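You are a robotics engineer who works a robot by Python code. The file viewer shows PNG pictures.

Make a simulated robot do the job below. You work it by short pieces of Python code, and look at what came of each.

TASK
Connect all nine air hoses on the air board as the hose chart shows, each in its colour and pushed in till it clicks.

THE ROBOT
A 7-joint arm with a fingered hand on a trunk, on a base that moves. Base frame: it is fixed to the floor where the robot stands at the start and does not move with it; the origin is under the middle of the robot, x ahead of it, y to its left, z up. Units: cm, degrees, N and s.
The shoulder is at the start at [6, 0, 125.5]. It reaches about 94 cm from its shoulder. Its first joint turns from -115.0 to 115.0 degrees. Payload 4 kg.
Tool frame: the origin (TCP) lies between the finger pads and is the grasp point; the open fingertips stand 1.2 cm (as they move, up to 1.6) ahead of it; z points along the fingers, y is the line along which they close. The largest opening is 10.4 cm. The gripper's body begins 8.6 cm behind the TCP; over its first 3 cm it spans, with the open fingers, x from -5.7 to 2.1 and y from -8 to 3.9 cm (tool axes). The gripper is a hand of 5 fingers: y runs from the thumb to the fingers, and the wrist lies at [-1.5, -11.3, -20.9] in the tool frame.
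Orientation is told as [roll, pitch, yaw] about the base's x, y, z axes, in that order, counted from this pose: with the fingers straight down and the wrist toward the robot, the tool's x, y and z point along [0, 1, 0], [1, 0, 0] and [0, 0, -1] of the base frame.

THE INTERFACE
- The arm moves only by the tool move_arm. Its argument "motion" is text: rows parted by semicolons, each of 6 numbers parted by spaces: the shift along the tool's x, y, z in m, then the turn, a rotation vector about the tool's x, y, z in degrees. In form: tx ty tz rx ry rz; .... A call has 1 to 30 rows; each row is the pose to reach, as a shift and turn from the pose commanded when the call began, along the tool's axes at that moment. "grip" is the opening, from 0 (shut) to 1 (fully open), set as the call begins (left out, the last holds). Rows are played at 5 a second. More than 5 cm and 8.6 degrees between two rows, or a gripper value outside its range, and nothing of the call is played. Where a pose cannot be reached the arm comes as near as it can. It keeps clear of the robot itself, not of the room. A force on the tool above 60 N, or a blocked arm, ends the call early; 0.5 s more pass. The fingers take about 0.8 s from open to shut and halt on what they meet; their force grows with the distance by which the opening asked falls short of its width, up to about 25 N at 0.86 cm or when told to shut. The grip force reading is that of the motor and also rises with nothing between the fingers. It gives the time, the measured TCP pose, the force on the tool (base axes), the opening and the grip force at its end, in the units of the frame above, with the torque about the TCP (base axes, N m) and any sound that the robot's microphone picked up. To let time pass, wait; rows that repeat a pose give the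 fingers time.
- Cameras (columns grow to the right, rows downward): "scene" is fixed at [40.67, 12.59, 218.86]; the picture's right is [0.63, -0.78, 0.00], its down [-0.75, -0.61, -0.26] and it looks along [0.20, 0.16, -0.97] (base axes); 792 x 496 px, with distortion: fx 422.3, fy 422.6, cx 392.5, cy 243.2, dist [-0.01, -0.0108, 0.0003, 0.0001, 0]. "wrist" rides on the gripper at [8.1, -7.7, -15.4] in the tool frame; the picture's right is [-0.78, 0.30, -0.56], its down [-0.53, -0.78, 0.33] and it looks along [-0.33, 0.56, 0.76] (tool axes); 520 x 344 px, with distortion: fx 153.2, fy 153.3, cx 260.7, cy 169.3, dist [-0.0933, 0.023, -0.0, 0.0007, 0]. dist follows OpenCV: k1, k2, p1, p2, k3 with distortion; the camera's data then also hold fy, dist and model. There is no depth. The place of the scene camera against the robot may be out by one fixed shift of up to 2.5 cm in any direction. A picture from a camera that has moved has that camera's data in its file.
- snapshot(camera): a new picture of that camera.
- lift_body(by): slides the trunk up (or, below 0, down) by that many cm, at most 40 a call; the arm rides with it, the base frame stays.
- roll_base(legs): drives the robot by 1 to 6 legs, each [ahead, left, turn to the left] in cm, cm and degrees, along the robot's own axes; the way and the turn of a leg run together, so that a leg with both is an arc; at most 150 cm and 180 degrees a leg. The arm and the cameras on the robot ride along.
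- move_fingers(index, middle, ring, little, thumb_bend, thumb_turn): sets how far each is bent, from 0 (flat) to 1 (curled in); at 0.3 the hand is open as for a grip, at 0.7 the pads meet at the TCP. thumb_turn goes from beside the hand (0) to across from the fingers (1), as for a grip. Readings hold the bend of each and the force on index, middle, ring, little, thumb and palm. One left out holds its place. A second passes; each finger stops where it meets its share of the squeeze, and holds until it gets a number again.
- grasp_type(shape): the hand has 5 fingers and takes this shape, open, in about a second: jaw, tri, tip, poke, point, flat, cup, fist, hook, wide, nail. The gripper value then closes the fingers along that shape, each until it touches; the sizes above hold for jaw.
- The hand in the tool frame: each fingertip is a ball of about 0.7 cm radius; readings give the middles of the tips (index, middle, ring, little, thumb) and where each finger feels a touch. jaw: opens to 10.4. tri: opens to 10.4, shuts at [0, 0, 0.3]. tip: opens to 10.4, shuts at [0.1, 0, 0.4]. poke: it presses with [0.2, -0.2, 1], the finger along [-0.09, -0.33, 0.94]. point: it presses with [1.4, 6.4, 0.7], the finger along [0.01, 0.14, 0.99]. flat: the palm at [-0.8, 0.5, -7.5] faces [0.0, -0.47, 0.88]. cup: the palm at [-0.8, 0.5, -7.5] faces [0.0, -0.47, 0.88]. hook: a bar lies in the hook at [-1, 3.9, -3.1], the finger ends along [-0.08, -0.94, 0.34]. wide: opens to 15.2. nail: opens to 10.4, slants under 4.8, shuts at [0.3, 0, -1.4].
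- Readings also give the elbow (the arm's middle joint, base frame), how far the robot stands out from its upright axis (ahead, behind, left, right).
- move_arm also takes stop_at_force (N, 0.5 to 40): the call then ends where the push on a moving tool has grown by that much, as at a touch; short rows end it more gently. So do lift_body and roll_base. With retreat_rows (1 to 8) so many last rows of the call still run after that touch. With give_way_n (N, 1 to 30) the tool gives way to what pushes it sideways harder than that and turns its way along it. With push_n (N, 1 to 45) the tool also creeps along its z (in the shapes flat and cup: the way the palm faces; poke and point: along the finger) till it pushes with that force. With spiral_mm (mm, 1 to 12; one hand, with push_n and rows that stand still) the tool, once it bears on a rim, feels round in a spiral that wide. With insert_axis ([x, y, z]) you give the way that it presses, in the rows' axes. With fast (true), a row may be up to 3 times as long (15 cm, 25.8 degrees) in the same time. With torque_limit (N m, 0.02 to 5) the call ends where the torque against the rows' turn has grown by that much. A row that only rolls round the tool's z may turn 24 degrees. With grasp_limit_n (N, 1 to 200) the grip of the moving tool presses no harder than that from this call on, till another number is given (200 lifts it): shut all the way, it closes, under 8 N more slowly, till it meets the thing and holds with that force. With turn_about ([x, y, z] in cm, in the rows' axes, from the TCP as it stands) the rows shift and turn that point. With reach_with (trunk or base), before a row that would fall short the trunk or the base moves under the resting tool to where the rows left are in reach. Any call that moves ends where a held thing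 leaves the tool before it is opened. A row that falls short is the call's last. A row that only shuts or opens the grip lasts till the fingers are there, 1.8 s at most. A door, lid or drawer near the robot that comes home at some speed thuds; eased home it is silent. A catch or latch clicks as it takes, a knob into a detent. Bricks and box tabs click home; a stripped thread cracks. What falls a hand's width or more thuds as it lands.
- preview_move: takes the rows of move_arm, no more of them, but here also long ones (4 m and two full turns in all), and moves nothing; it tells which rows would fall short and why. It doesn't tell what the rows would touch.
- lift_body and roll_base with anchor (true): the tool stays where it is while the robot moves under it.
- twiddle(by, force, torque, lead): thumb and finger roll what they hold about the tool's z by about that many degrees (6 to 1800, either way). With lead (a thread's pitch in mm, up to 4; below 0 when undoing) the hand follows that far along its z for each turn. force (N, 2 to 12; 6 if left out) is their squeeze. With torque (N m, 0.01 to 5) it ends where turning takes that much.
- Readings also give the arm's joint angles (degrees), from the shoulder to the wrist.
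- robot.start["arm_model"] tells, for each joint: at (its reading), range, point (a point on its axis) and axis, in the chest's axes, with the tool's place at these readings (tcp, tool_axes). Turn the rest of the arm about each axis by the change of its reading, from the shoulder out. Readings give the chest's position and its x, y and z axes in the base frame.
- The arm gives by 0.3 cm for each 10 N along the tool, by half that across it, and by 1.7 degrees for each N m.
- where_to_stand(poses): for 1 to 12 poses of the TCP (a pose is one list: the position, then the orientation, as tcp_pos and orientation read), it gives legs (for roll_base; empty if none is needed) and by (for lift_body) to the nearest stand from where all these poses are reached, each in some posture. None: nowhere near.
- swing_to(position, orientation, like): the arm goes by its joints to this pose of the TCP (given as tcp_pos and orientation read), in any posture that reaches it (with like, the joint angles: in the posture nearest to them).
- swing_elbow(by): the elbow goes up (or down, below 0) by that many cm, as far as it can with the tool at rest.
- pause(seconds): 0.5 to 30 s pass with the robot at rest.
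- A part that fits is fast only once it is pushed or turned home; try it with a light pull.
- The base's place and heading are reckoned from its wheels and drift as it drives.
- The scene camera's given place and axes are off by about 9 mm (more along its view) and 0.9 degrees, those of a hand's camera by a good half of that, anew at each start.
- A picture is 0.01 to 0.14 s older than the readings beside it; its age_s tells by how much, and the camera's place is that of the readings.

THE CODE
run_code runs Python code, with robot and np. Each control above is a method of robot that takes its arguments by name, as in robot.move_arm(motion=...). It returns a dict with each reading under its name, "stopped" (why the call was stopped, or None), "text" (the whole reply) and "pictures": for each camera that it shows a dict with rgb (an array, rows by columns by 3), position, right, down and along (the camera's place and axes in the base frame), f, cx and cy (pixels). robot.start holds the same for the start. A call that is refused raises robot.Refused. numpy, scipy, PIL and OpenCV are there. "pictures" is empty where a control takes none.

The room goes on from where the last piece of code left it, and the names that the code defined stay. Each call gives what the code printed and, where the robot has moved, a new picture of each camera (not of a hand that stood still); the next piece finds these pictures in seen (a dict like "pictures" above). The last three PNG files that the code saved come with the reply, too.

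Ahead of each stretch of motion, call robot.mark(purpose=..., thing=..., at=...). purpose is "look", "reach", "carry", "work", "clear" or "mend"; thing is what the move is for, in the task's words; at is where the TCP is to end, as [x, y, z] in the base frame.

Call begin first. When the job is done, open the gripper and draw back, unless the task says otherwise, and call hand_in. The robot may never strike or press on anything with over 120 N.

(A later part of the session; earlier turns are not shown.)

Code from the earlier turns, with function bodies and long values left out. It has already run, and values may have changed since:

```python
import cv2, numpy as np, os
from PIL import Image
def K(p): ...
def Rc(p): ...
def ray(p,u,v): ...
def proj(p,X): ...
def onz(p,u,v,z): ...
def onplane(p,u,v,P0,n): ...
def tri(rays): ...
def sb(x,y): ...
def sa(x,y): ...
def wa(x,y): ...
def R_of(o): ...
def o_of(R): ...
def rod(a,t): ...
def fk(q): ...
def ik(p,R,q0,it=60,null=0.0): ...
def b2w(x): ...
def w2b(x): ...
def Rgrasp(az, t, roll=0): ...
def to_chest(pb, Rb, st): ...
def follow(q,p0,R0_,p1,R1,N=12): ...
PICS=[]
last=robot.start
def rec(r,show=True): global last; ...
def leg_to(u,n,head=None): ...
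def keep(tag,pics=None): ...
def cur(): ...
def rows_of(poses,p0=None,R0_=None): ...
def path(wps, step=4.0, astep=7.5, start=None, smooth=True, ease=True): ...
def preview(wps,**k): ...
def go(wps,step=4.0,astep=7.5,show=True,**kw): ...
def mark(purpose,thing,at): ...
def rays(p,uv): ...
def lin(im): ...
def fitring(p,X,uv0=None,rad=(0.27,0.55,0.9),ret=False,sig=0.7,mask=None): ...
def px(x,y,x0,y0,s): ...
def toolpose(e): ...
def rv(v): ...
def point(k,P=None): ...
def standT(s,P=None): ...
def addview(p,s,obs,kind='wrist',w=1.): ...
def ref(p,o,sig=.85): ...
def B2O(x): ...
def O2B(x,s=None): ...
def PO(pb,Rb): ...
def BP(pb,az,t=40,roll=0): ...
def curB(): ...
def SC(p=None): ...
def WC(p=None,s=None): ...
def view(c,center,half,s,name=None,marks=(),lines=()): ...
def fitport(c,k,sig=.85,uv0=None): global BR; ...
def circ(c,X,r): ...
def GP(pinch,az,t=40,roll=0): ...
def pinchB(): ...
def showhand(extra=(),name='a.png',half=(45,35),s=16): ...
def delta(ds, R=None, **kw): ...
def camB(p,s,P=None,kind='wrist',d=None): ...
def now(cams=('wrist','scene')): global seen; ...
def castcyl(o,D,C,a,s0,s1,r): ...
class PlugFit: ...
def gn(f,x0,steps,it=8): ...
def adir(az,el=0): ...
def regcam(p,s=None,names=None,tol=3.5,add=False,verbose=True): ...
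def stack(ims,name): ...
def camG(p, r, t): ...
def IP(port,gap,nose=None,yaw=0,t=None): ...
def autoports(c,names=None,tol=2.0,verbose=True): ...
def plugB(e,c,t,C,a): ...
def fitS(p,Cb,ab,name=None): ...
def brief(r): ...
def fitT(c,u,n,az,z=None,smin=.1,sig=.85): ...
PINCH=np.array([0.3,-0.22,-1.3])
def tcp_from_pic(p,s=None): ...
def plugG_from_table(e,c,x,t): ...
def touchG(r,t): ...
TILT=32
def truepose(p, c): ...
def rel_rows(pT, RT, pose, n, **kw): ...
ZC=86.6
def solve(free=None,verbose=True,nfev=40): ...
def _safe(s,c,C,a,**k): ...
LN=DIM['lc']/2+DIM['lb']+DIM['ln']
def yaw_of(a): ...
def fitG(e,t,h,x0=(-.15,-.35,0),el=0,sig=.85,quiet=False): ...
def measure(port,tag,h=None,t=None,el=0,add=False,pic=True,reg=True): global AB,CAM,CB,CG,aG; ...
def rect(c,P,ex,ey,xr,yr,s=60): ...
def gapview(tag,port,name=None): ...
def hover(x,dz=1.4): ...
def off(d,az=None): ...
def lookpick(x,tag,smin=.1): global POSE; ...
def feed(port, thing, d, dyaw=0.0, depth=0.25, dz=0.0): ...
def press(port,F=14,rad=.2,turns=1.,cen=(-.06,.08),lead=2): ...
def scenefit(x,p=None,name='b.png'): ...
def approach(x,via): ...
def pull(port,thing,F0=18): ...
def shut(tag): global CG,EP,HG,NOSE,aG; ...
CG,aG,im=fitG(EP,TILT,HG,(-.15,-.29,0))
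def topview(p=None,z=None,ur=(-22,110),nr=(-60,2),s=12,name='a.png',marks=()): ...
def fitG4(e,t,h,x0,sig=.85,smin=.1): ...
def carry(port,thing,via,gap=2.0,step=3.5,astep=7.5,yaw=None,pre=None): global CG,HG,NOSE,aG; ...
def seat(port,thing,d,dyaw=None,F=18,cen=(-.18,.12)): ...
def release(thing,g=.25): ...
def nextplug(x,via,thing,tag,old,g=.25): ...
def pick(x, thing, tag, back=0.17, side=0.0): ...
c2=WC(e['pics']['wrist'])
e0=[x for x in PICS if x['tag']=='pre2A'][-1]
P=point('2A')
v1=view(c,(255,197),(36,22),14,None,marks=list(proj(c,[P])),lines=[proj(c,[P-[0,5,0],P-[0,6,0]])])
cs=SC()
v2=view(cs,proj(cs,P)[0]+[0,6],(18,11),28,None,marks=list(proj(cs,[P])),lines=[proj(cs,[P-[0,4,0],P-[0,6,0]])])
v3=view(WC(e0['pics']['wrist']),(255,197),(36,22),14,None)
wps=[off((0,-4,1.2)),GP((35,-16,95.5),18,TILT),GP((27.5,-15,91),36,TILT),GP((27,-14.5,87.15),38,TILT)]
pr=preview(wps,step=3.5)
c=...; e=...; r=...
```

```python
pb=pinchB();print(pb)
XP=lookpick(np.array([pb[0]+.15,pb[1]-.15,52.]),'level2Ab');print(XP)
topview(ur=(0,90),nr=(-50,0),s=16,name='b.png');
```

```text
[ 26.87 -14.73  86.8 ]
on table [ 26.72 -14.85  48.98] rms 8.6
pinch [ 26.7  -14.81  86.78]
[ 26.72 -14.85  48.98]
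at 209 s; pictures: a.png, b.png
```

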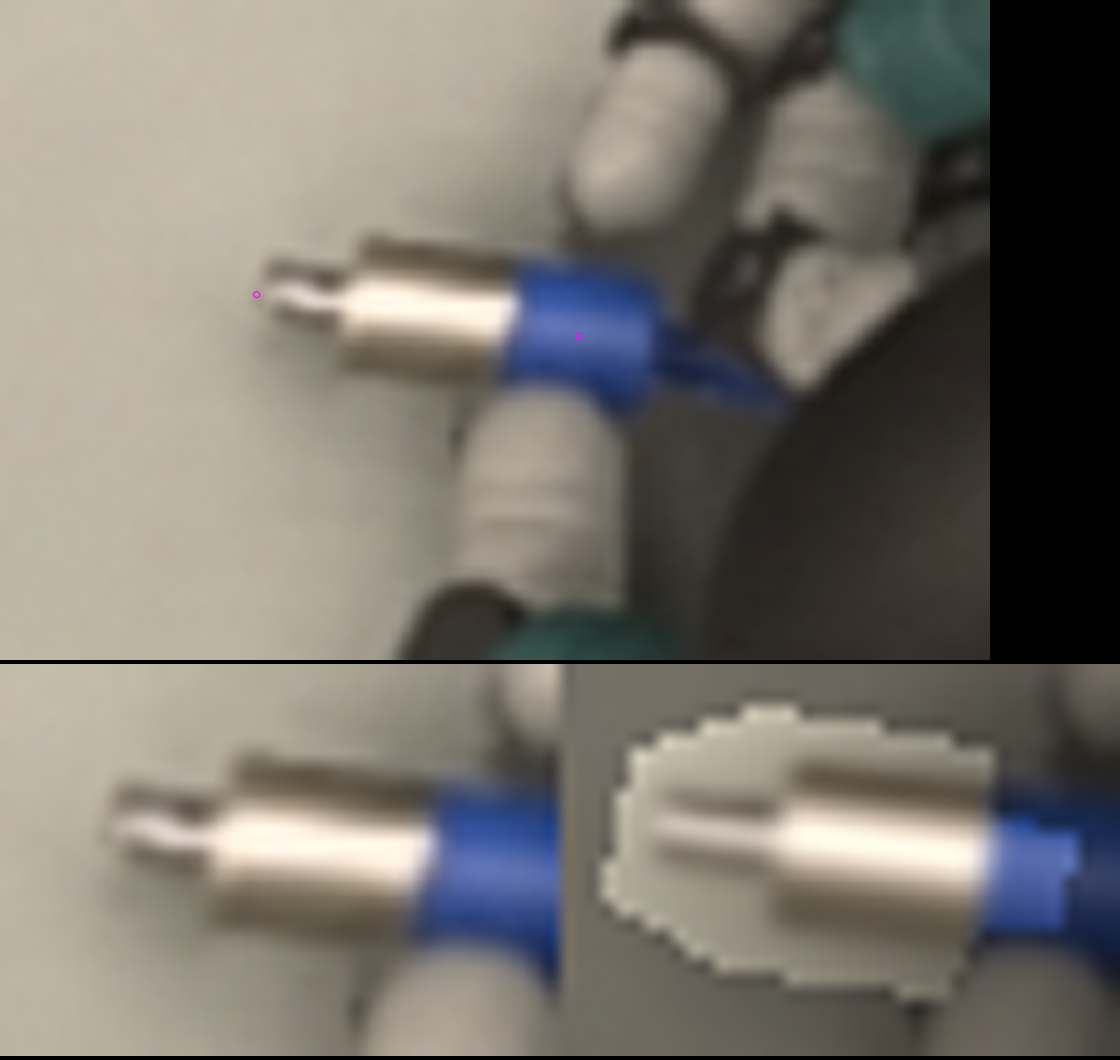

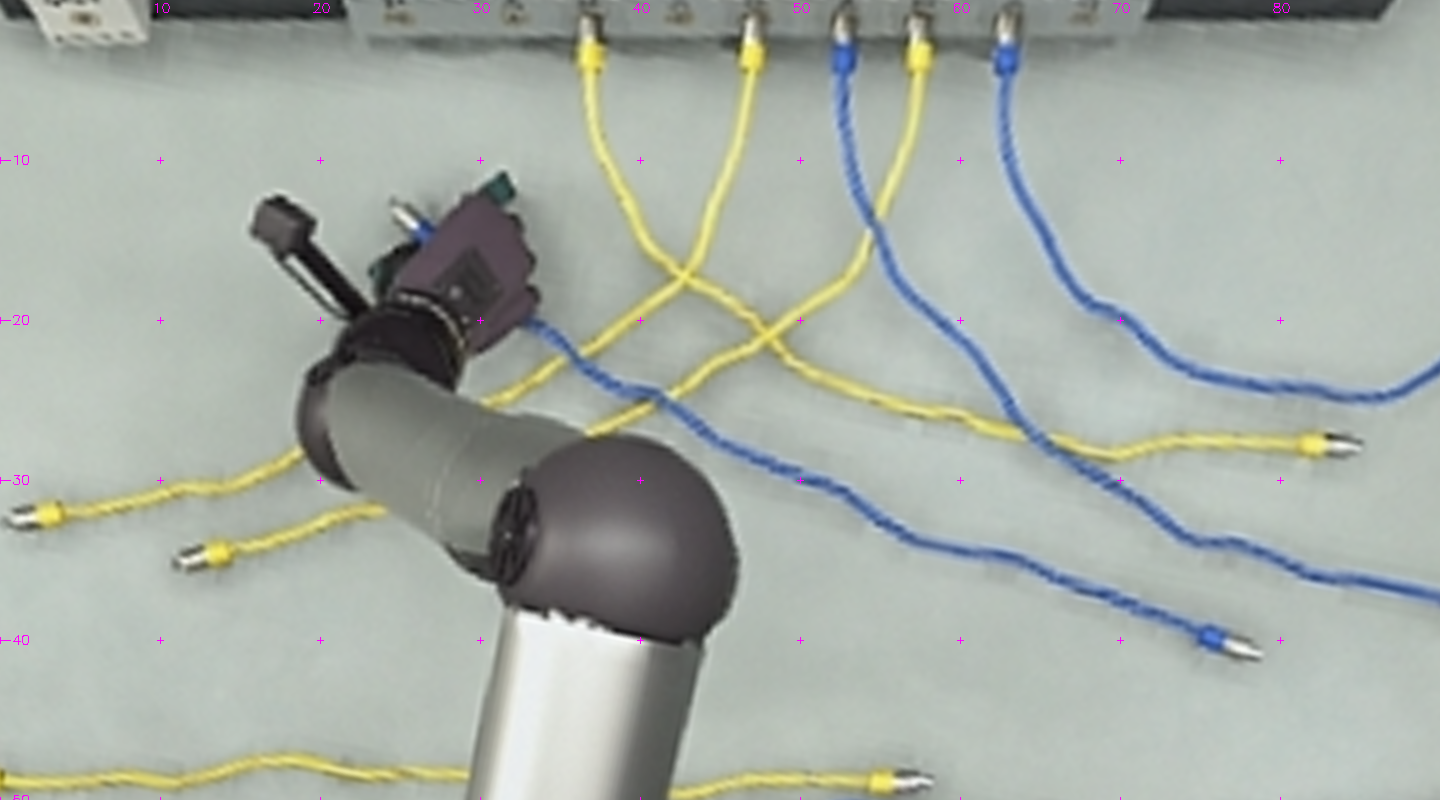

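```python
x=XP.copy();x[2]=50.5
R=Rgrasp(x[2],TILT);pT=np.array([x[0],x[1],ZC+.15])-.17*adir(x[2])-R@PINCH
dd=rel_rows(pT,R,POSE,1)[0];print(dd)
up=np.array([0,0,1.,0,0,0])
mark('mend','blue hose for 2A',B2O(pT))
r=delta([dd*.15+up*.45,dd*.6+up*.5,dd+up*.35,dd+up*.1],grip=.2)
r=delta([(0,0,-.1),(0,0,-.15),(0,0,-.15)],push_n=3,axis=(0,0,-1))
XP=lookpick(x,'level2Ac');print(XP,yaw_of(POSE[1]@Rgrasp(0,TILT).T@np.array([0,1.,0])))
```

```text
[ 0.04 -0.17 -0.02  0.48  0.2  12.77]
t=210.0 | stopped=None | width=2.05 | grasp_force=0.1 | finger forces=[0.0, 0.1, 0.0, 0.0, 0.1, 0.1] | joint angles=[17.6, 79.6, 29.2, 83.4, 25.1, -33.0, -2.0] {}
   tcpB [ 26.82 -14.39  85.56] F(u,n,z) [ 0.02 -0.5  -0.6 ] mean  T [-0.04  0.    0.04]
t=210.9 | stopped=None | width=2.11 | grasp_force=0.1 | finger forces=[1.2, 0.0, 0.5, 0.1, 3.5, 0.0] | joint angles=[17.7, 79.9, 29.3, 83.2, 24.8, -33.0, -1.8] {'touch': [[-0.29, 2.1, -0.74], None, [-3.38, 2.37, -2.74], None, [-0.27, -1.96, -0.82]]}
   tcpB [ 26.81 -14.36  85.44] F(u,n,z) [-0.79 -0.77  5.8 ] mean  T [-0.07 -0.03  0.07]
on table [ 26.67 -14.87  48.47] rms 6.0
pinch [ 26.9  -14.99  86.7 ]
[ 26.67 -14.87  48.47] 50.9314344113697
at 211 s; pictures: scene, wrist, a.png
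```

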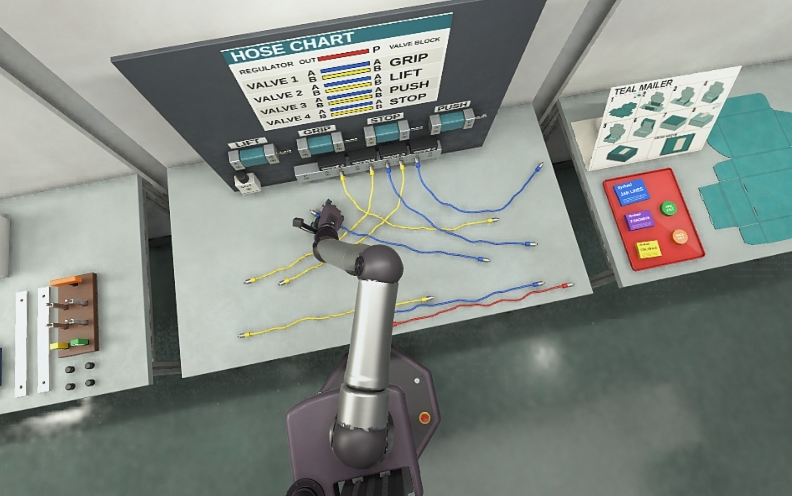

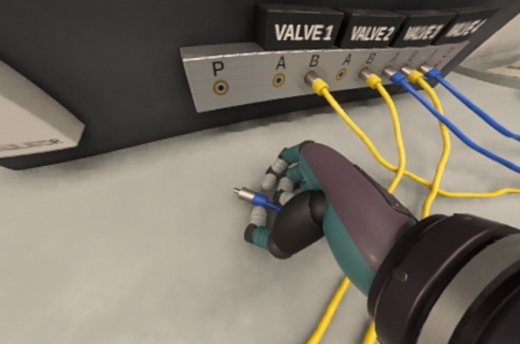

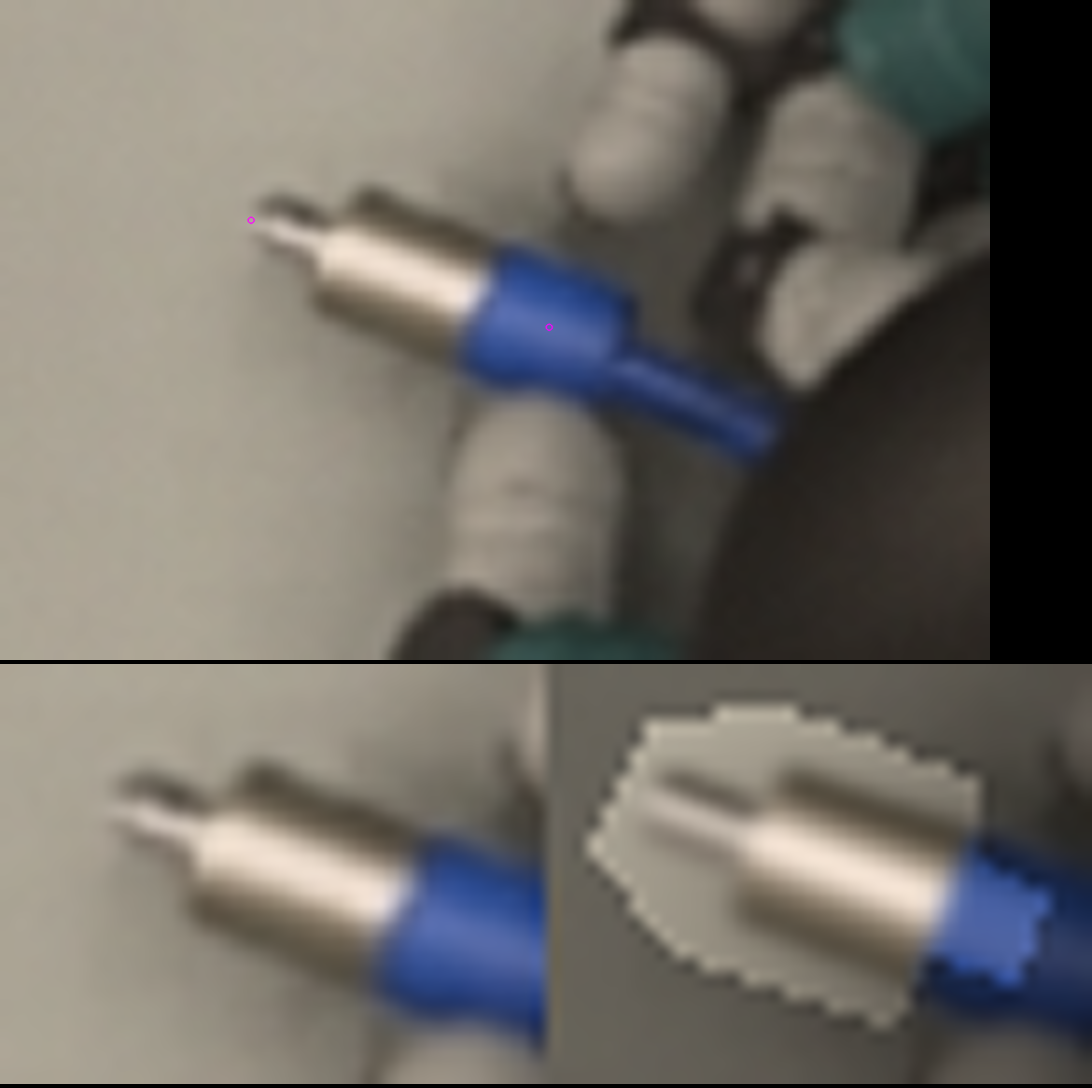

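```python
if shut('gripB3Lb'):
    d=carry('2A','blue hose for 2A',[BP((31,-16,95),30,TILT),BP((40,-15.5,94.8),6,TILT)])
    print(d)
```

```text
t=212.3 | stopped=None | width=0.8 | grasp_force=3.7 | finger forces=[7.1, 0.0, 0.1, 0.0, 6.9, 0.0] | joint angles=[17.7, 79.8, 29.3, 83.3, 24.9, -33.0, -1.8] {'touch': [[0.37, 0.65, -1.22], None, None, None, [0.25, -0.93, -1.37]]}
   tcpB [ 26.81 -14.35  85.44] F(u,n,z) [-0.95  0.39  1.7 ] mean [ 0.   -0.46  2.92] T [ 0.   -0.04 -0.02]
touchG [-0.14 -0.42  1.26] [0.45, 0.97, -1.36] [0.3, -1.4, -1.55]
h 1.1599999999999824 1.1962486282174236
in hand C [-0.16 -0.21  1.2 ] yaw -1.6 nose [-0.07  3.01  1.2 ] rms 6.4
10 every row is in reach
fingertips at the last pose, as now bent (base frame): [[75.7, 52.5, 93.9], [72.6, 50.7, 97.0], [71.3, 49.5, 96.6], [70.5, 48.6, 96.5], [73.7, 53.9, 94.1]]
t=215.4 | stopped=None | width=0.6 | grasp_force=11.0 | finger forces=[11.4, 0.0, 0.0, 0.0, 11.1, 0.1] | joint angles=[14.8, 74.8, 27.3, 68.5, 78.1, -53.0, -13.6] {'touch': [[0.37, 0.58, -1.14], None, None, None, [0.3, -0.79, -1.35]]}
   tcpB [42.67 -9.79 92.73] F(u,n,z) [-0.06 -0.56 -0.4 ] mean  T [ 0.01 -0.02 -0.02]
   miss [ 0.07 -0.18  0.02] 0.11
touchG [-0.11 -0.38  1.23]
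1A [ 2.02 -0.03] 5.2 ok; 2A [1.03 0.41] 4.0 ok; 4B [0.07 0.56] 11.0 REJ; 
   reg d [-0.03  0.09  0.1   0.07  0.05 -0.08] rms 0.03 2
in hand C [-0.2  -0.22  1.21] yaw 1.1 nose [-0.26  3.01  1.21] rms 7.7
nose [42.2  -6.8  93.82] yaw 1.7 pitch 0.1 port-nose [0.22 2.2  0.08]
[0.22 2.2  0.08]
at 216 s; pictures: scene, wrist, b.png, a.png
```

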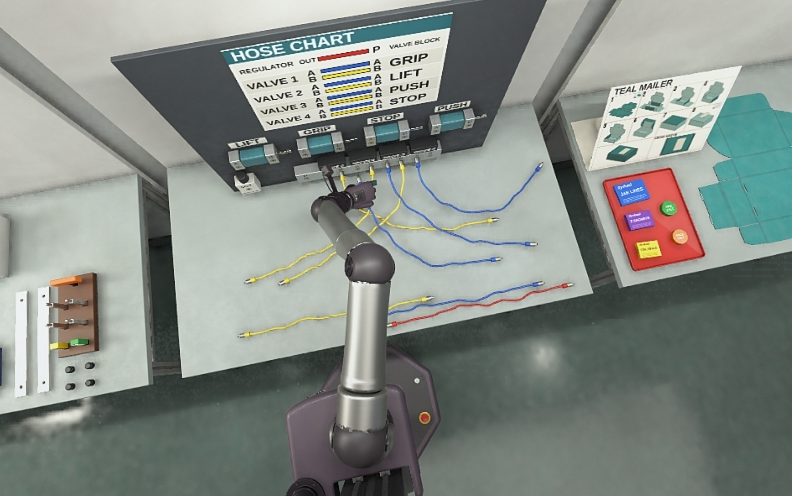

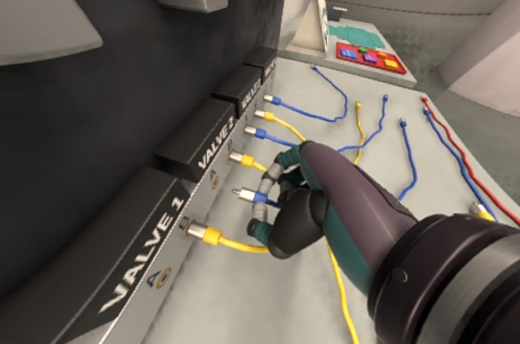

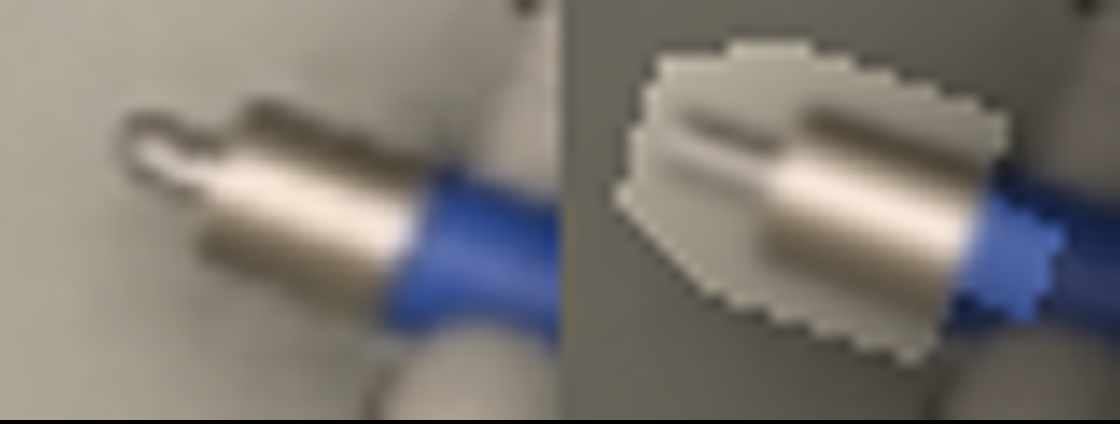

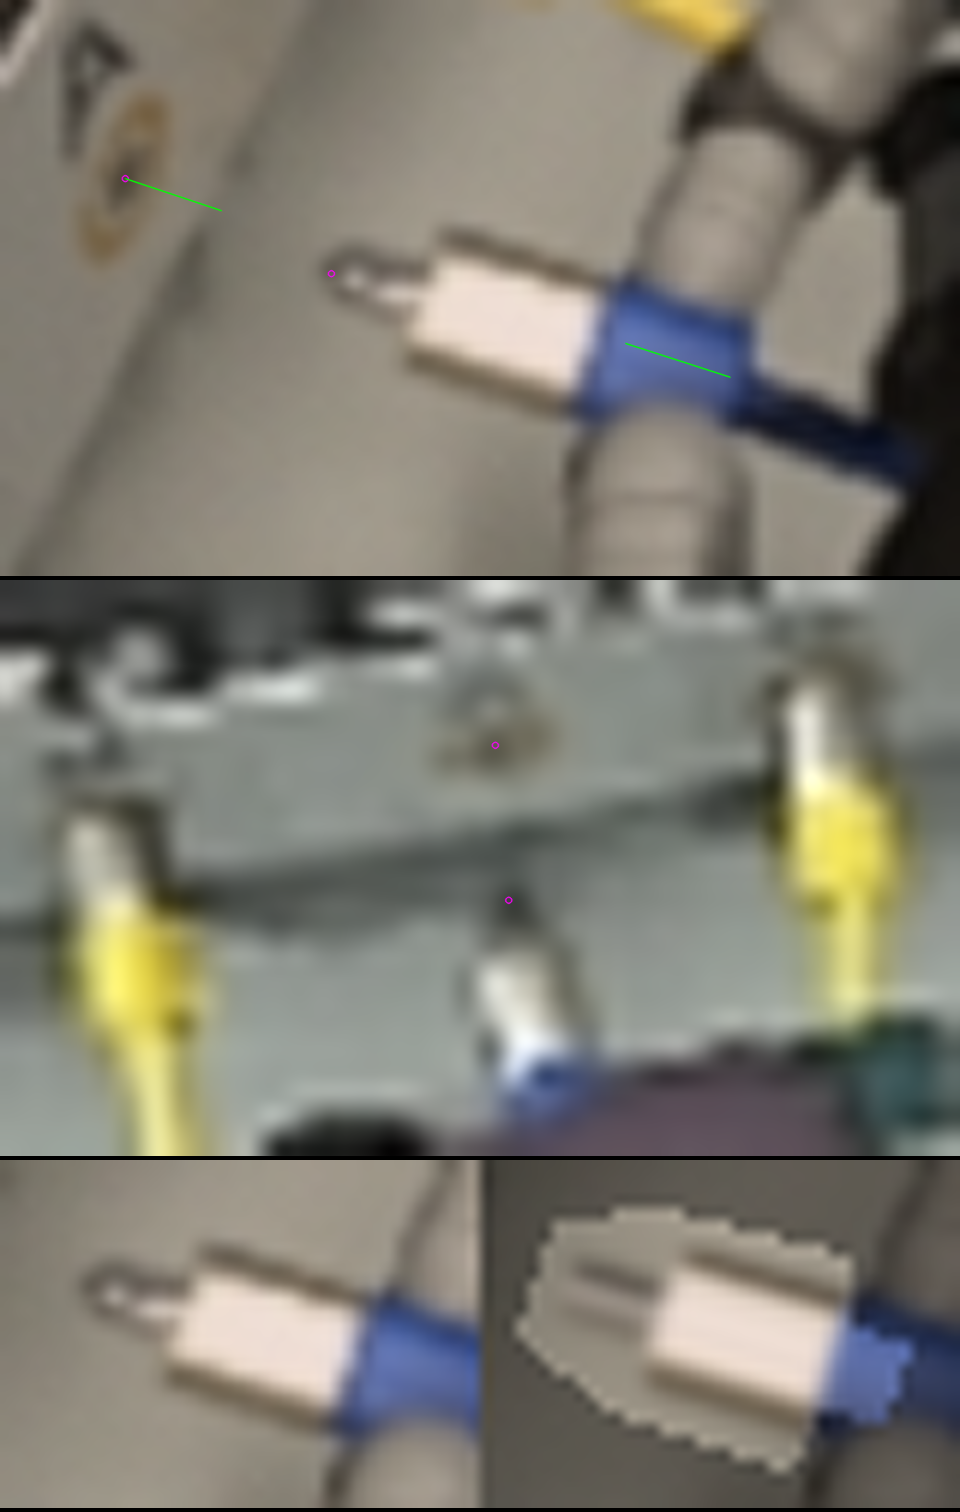

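```python
def feed(port,thing,d,dyaw=0.,depth=.27,dz=.06,du=-.05,F=4):
    pB,RB=curB();nose=RB@Rgrasp(0,TILT).T@(CG+LN*aG);sh=nose-rv([0,0,dyaw])@nose
    L=d[1]+depth;n=max(3,int(np.ceil(L/.45)));ds=[]
    for s in 1-(1-np.arange(1,n+1)/n)**1.35:
        k=min(1,s*1.8);ds.append(np.r_[np.array([(d[0]+du)*k,L*s,(d[2]+dz)*k])+sh*k,0,0,dyaw*k])
    mark('work',thing,B2O(pB+[d[0],d[1]+.97,d[2]]))
    return delta(ds,stop_at_force=F)
def depthB():
    # nose depth from the arm's reading, relative to the last measure
    return curB()[0][1]-PM[1]-DM[1]
PM=curB()[0].copy();DM=d.copy()
r=feed('2A','blue hose for 2A',d,dyaw=-.5*yaw_of(AB))
print('depth',depthB())
CG0,aG0=CG.copy(),aG.copy()
d2=measure('2A','fed2A');gapview('fed2A','2A','c.png');
```

```text
t=217.9 | stopped=stopped in row 6: the force on the tool changed by as much as was aske | width=0.62 | grasp_force=21.4 | finger forces=[18.2, 0.0, 0.0, 0.0, 18.7, 0.1] | joint angles=[13.6, 77.8, 28.3, 60.9, 81.0, -53.7, -19.0] {'touch': [[0.42, 0.49, -1.06], None, None, None, [0.44, -0.79, -1.24]]}
   tcpB [42.72 -7.23 92.71] F(u,n,z) [-0.78  0.65 -0.5 ] mean  T [-0.04 -0.    0.02]
depth 0.35785404135993915
1A [-1.86  0.67] 18.5 REJ; 2A [ 2.37 -1.09] 10.3 REJ; 4B [ 0.34 -0.76] 26.5 REJ; 
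in hand C [-0.11 -0.24  1.21] yaw 0.5 nose [-0.13  2.99  1.21] rms 10.2
nose [42.62 -4.46 93.86] yaw 0.5 pitch 0.0 port-nose [-0.2  -0.14  0.03]
at 218 s; pictures: scene, wrist, a.png, c.png
```

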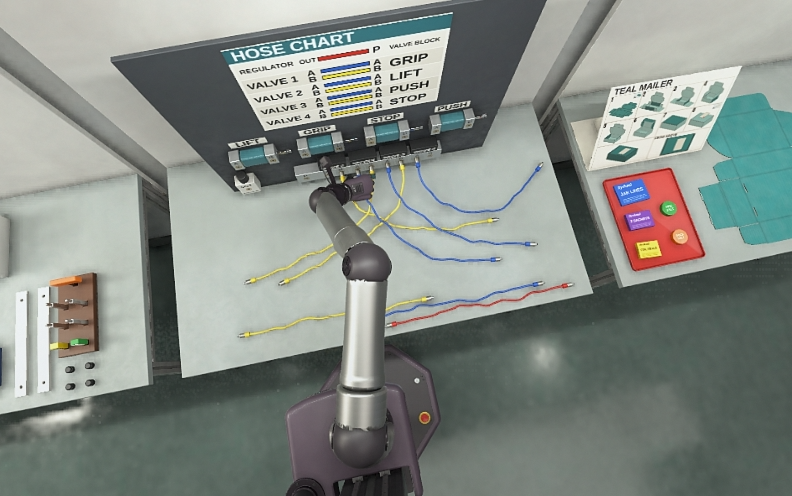

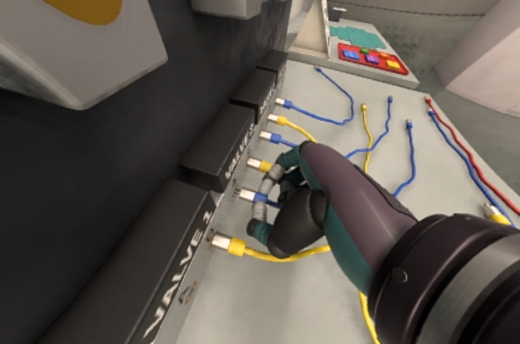

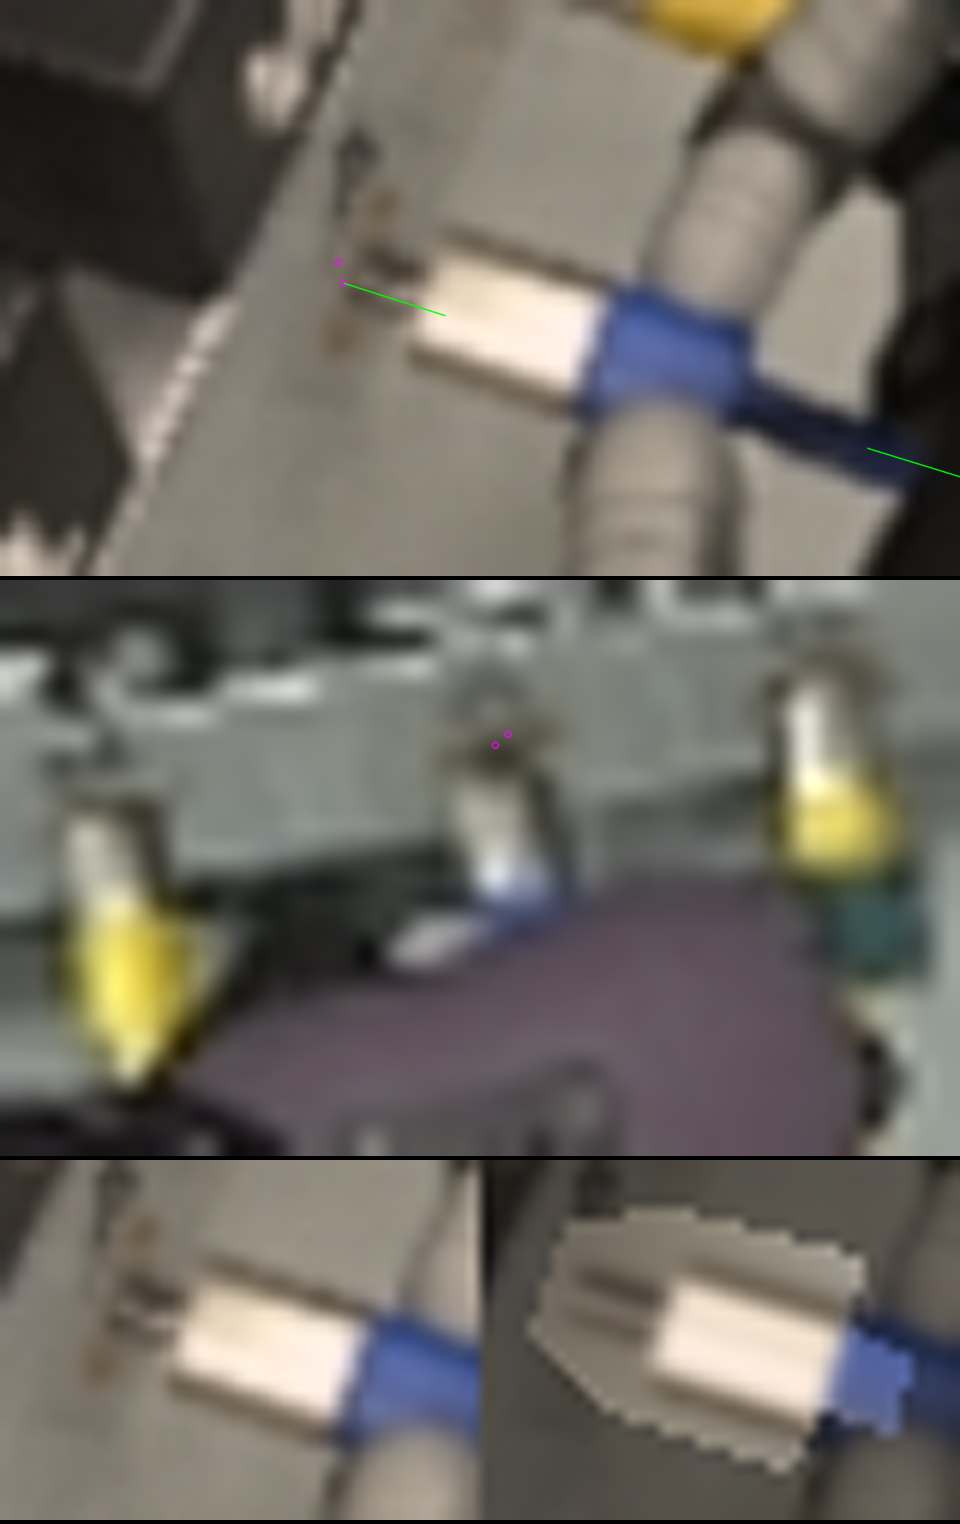

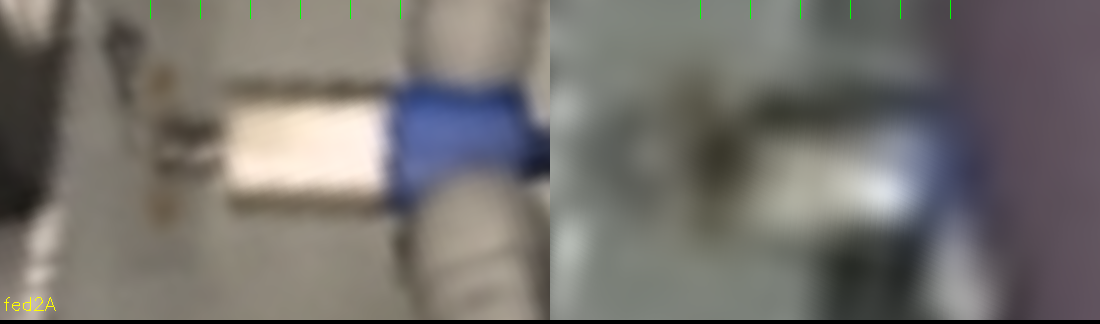

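```python
def home(port,thing,F=18,cen=(-.12,.1),rad=.22):
    mark('work',thing,B2O(curB()[0]+[0,.7,0]))
    r=press(port,F=F,rad=rad,turns=1,cen=cen,lead=2)
    if r.get('heard'):
        f=pull(port,thing,F-1);print('PULL',f);return f>2
    print('NO SNAP');return False
print(home('2A','blue hose for 2A'))
```

```text
t=220.4 | stopped=None | width=0.73 | grasp_force=24.9 | finger forces=[23.9, 0.1, 0.0, 0.0, 22.4, 0.0] | joint angles=[12.7, 80.0, 29.0, 55.7, 82.7, -54.2, -22.8] {'touch': [[0.53, 0.44, -1.06], None, None, None, [0.37, -0.8, -1.27]], 'heard': 'snap'}
   tcpB [42.86 -6.01 92.82] F(u,n,z) [  0.16 -13.74  -1.  ] mean  T [ 0.16 -0.06  0.04]
[0.28, 0.97, -1.45] [0.26, -1.33, -1.65]
t=221.9 | stopped=None | width=0.63 | grasp_force=25.6 | finger forces=[21.0, 0.0, 0.0, 0.1, 20.3, 0.0] | joint angles=[13.0, 79.1, 28.8, 57.6, 82.0, -54.0, -21.4] {'touch': [[0.48, 0.45, -1.06], None, None, None, [0.54, -0.79, -1.23]]}
   tcpB [42.7  -6.15 92.77] F(u,n,z) [ 0.72  4.05 -1.5 ] mean  T [-0.05 -0.03  0.03]
PULL 4.047406684274632
True
at 222 s; pictures: scene, wrist, a.png, c.png
```

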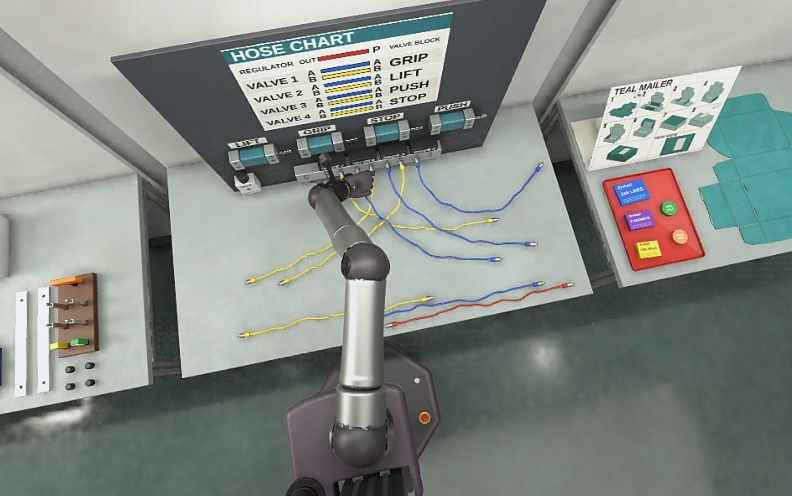

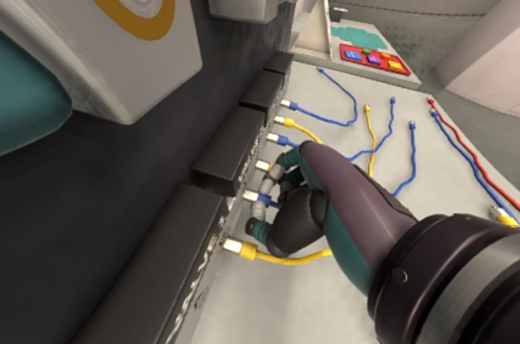

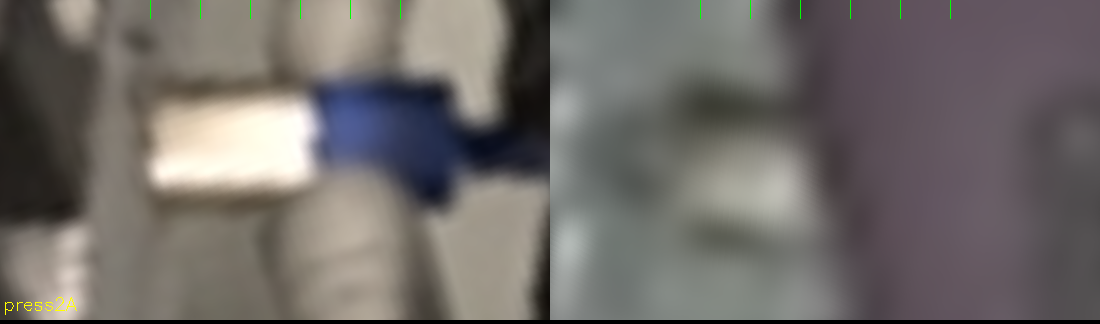

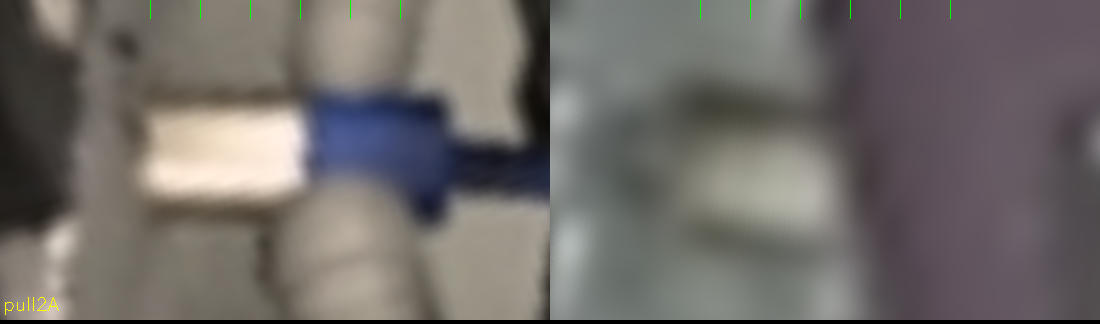

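```python
x,im=scenefit([55.4,-48.8,-90])
xh=x+[0,.75,0]
wps=approach(xh,[GP((48,-30,97),-50,TILT)]);pr=preview(wps)
if 'every row is in reach' in pr['text']:
    release('blue hose in 2A',.22);wps=approach(xh,[GP((48,-30,97),-50,TILT)])
    mark('reach','yellow hose for 4B',wps[-1][0]);go(wps);XP=lookpick(x,'hovY4R');print(XP)
    c=regcam(seen['wrist'],tol=5,verbose=False)
    def wmap(c,ur,nr,s=50,z=86.25,name='b.png'):
        im=rect(c,np.array([0,0,z]),np.array([1.,0,0]),np.array([0,1.,0]),ur,nr,s).copy()
        for u in range(ur[0],ur[1],2):
            cv2.putText(im,str(u),(int((u-ur[0])*s),12),0,.45,(255,0,255),1)
            for n in range(nr[0],nr[1]+1,2): cv2.drawMarker(im,(int((u-ur[0])*s),int((nr[1]-n)*s)),(255,0,255),cv2.MARKER_CROSS,7,1)
        for n in range(nr[0],nr[1]+1,2): cv2.putText(im,str(n),(0,int((nr[1]-n)*s)+4),0,.45,(255,0,255),1)
        Image.fromarray(im).save(name)
    wmap(c,(44,66),(-58,-42));print(last['fingertips'])
```

```text
scene fit [ 55.05 -49.04 -89.39] rms 10.7
16 every row is in reach
fingertips at the last pose, as now bent (base frame): [[59.6, 14.4, 87.8], [57.7, 17.5, 91.1], [56.4, 18.7, 90.8], [55.5, 19.6, 90.6], [61.1, 16.2, 88.1]]
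t=227.0 | stopped=None | width=2.47 | grasp_force=0.0 | finger forces=[0.1, 0.0, 0.1, 0.1, 0.0, 0.0] | joint angles=[33.9, 73.7, 23.0, 94.7, 115.4, -72.4, 44.5] {}
   tcpB [ 55.77 -48.6   86.51] F(u,n,z) [-0.45 -0.88 -0.3 ] mean  T [-0.02 -0.03  0.02]
   miss [ 0.29 -0.09 -0.23] 0.31
on table [ 55.09 -48.88 -90.03] rms 6.7
pinch [ 55.04 -48.46  87.62]
[ 55.09 -48.88 -90.03]
[[0.16, 1.93, -1.36], [-0.95, -0.37, -4.69], [-2.49, -0.68, -5.59], [-3.62, -0.74, -6.18], [0.19, -1.9, -1.48]]
at 227 s; pictures: scene, wrist, a.png, b.png
```

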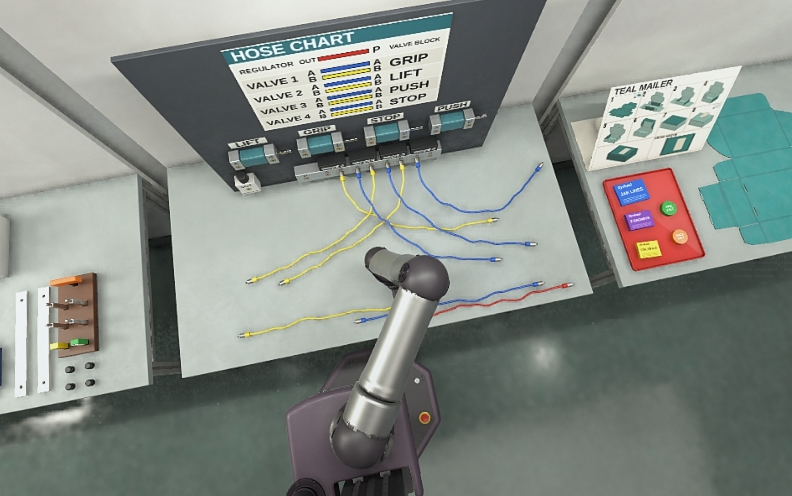

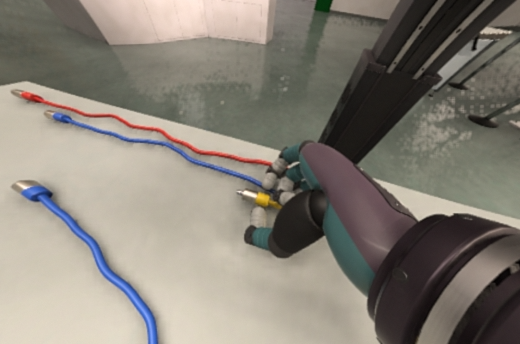

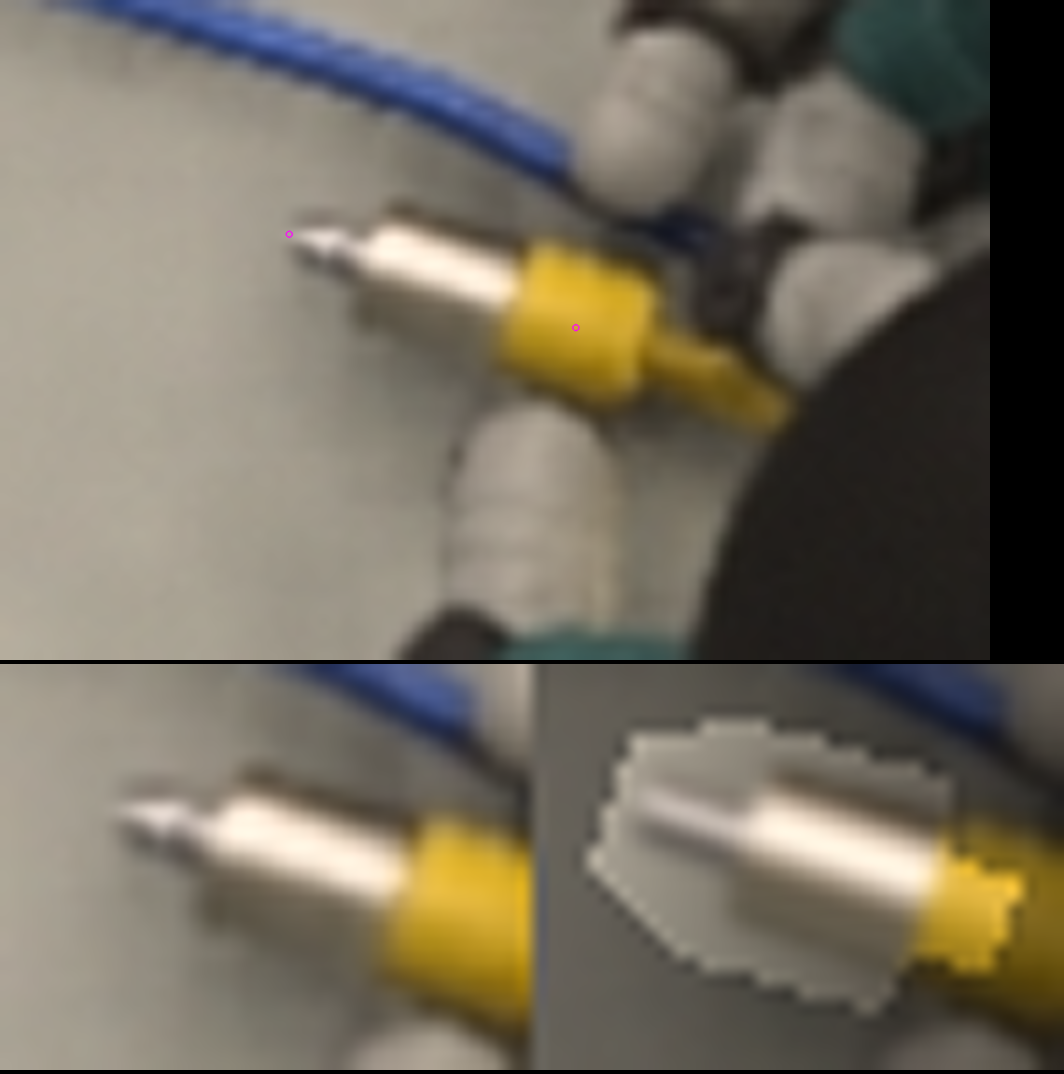

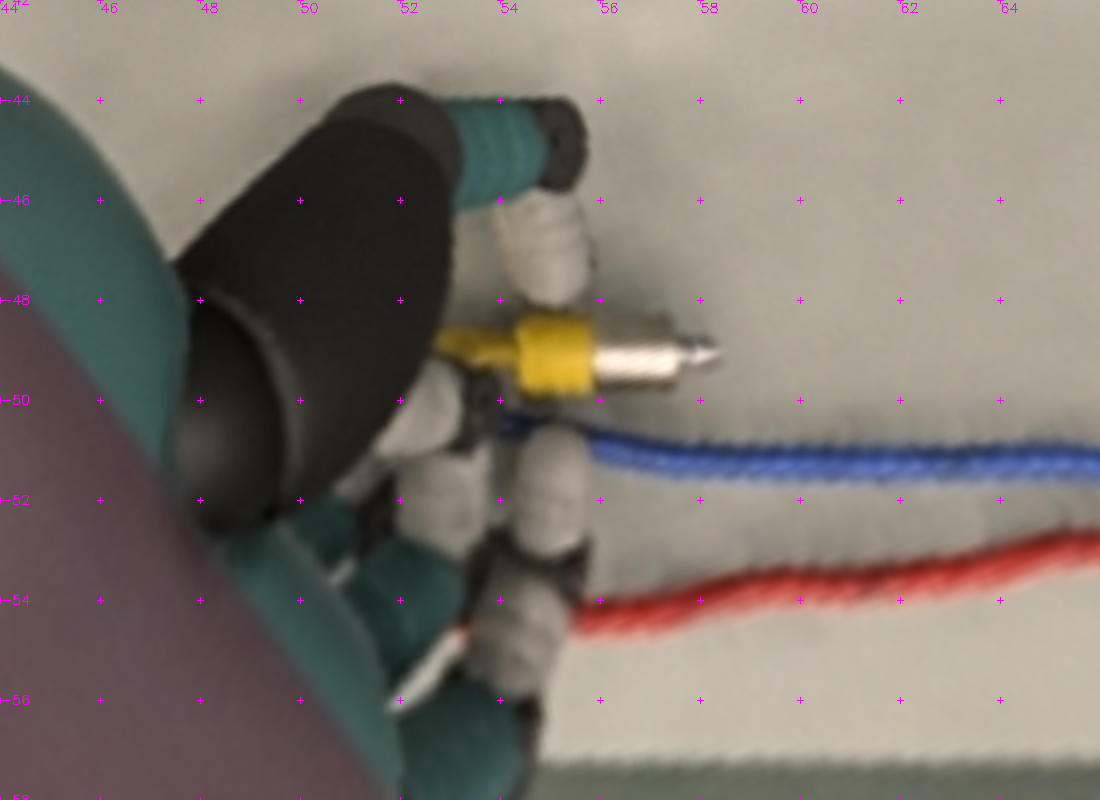

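```python
mark('reach','yellow hose for 4B',B2O(curB()[0]+[0,4,-.55]))
r=delta([(0,.35,-.12),(0,.9,-.2),(0,1.6,-.33),(0,2.4,-.47),(0,3.2,-.55),(0,3.8,-.55),(0,4.0,-.55)],stop_at_force=4)
XP=lookpick(np.array([55.1,-45.4,-88.]),'swY4R');print(XP)
c=regcam(seen['wrist'],tol=5,verbose=False);wmap(c,(44,66),(-56,-38))
```

```text
t=229.1 | stopped=None | width=2.48 | grasp_force=0.0 | finger forces=[0.2, 0.0, 0.1, 0.0, 0.1, 0.0] | joint angles=[31.8, 76.6, 24.0, 86.2, 117.3, -76.1, 40.4] {}
   tcpB [ 55.65 -44.55  85.8 ] F(u,n,z) [-1.09 -0.24  1.2 ] mean  T [ 0.01  0.05 -0.01]
on table [ 54.83 -45.28 -84.68] rms 6.3
pinch [ 54.94 -44.49  87.12]
[ 54.83 -45.28 -84.68]
at 229 s; pictures: scene, wrist, a.png, b.png
```

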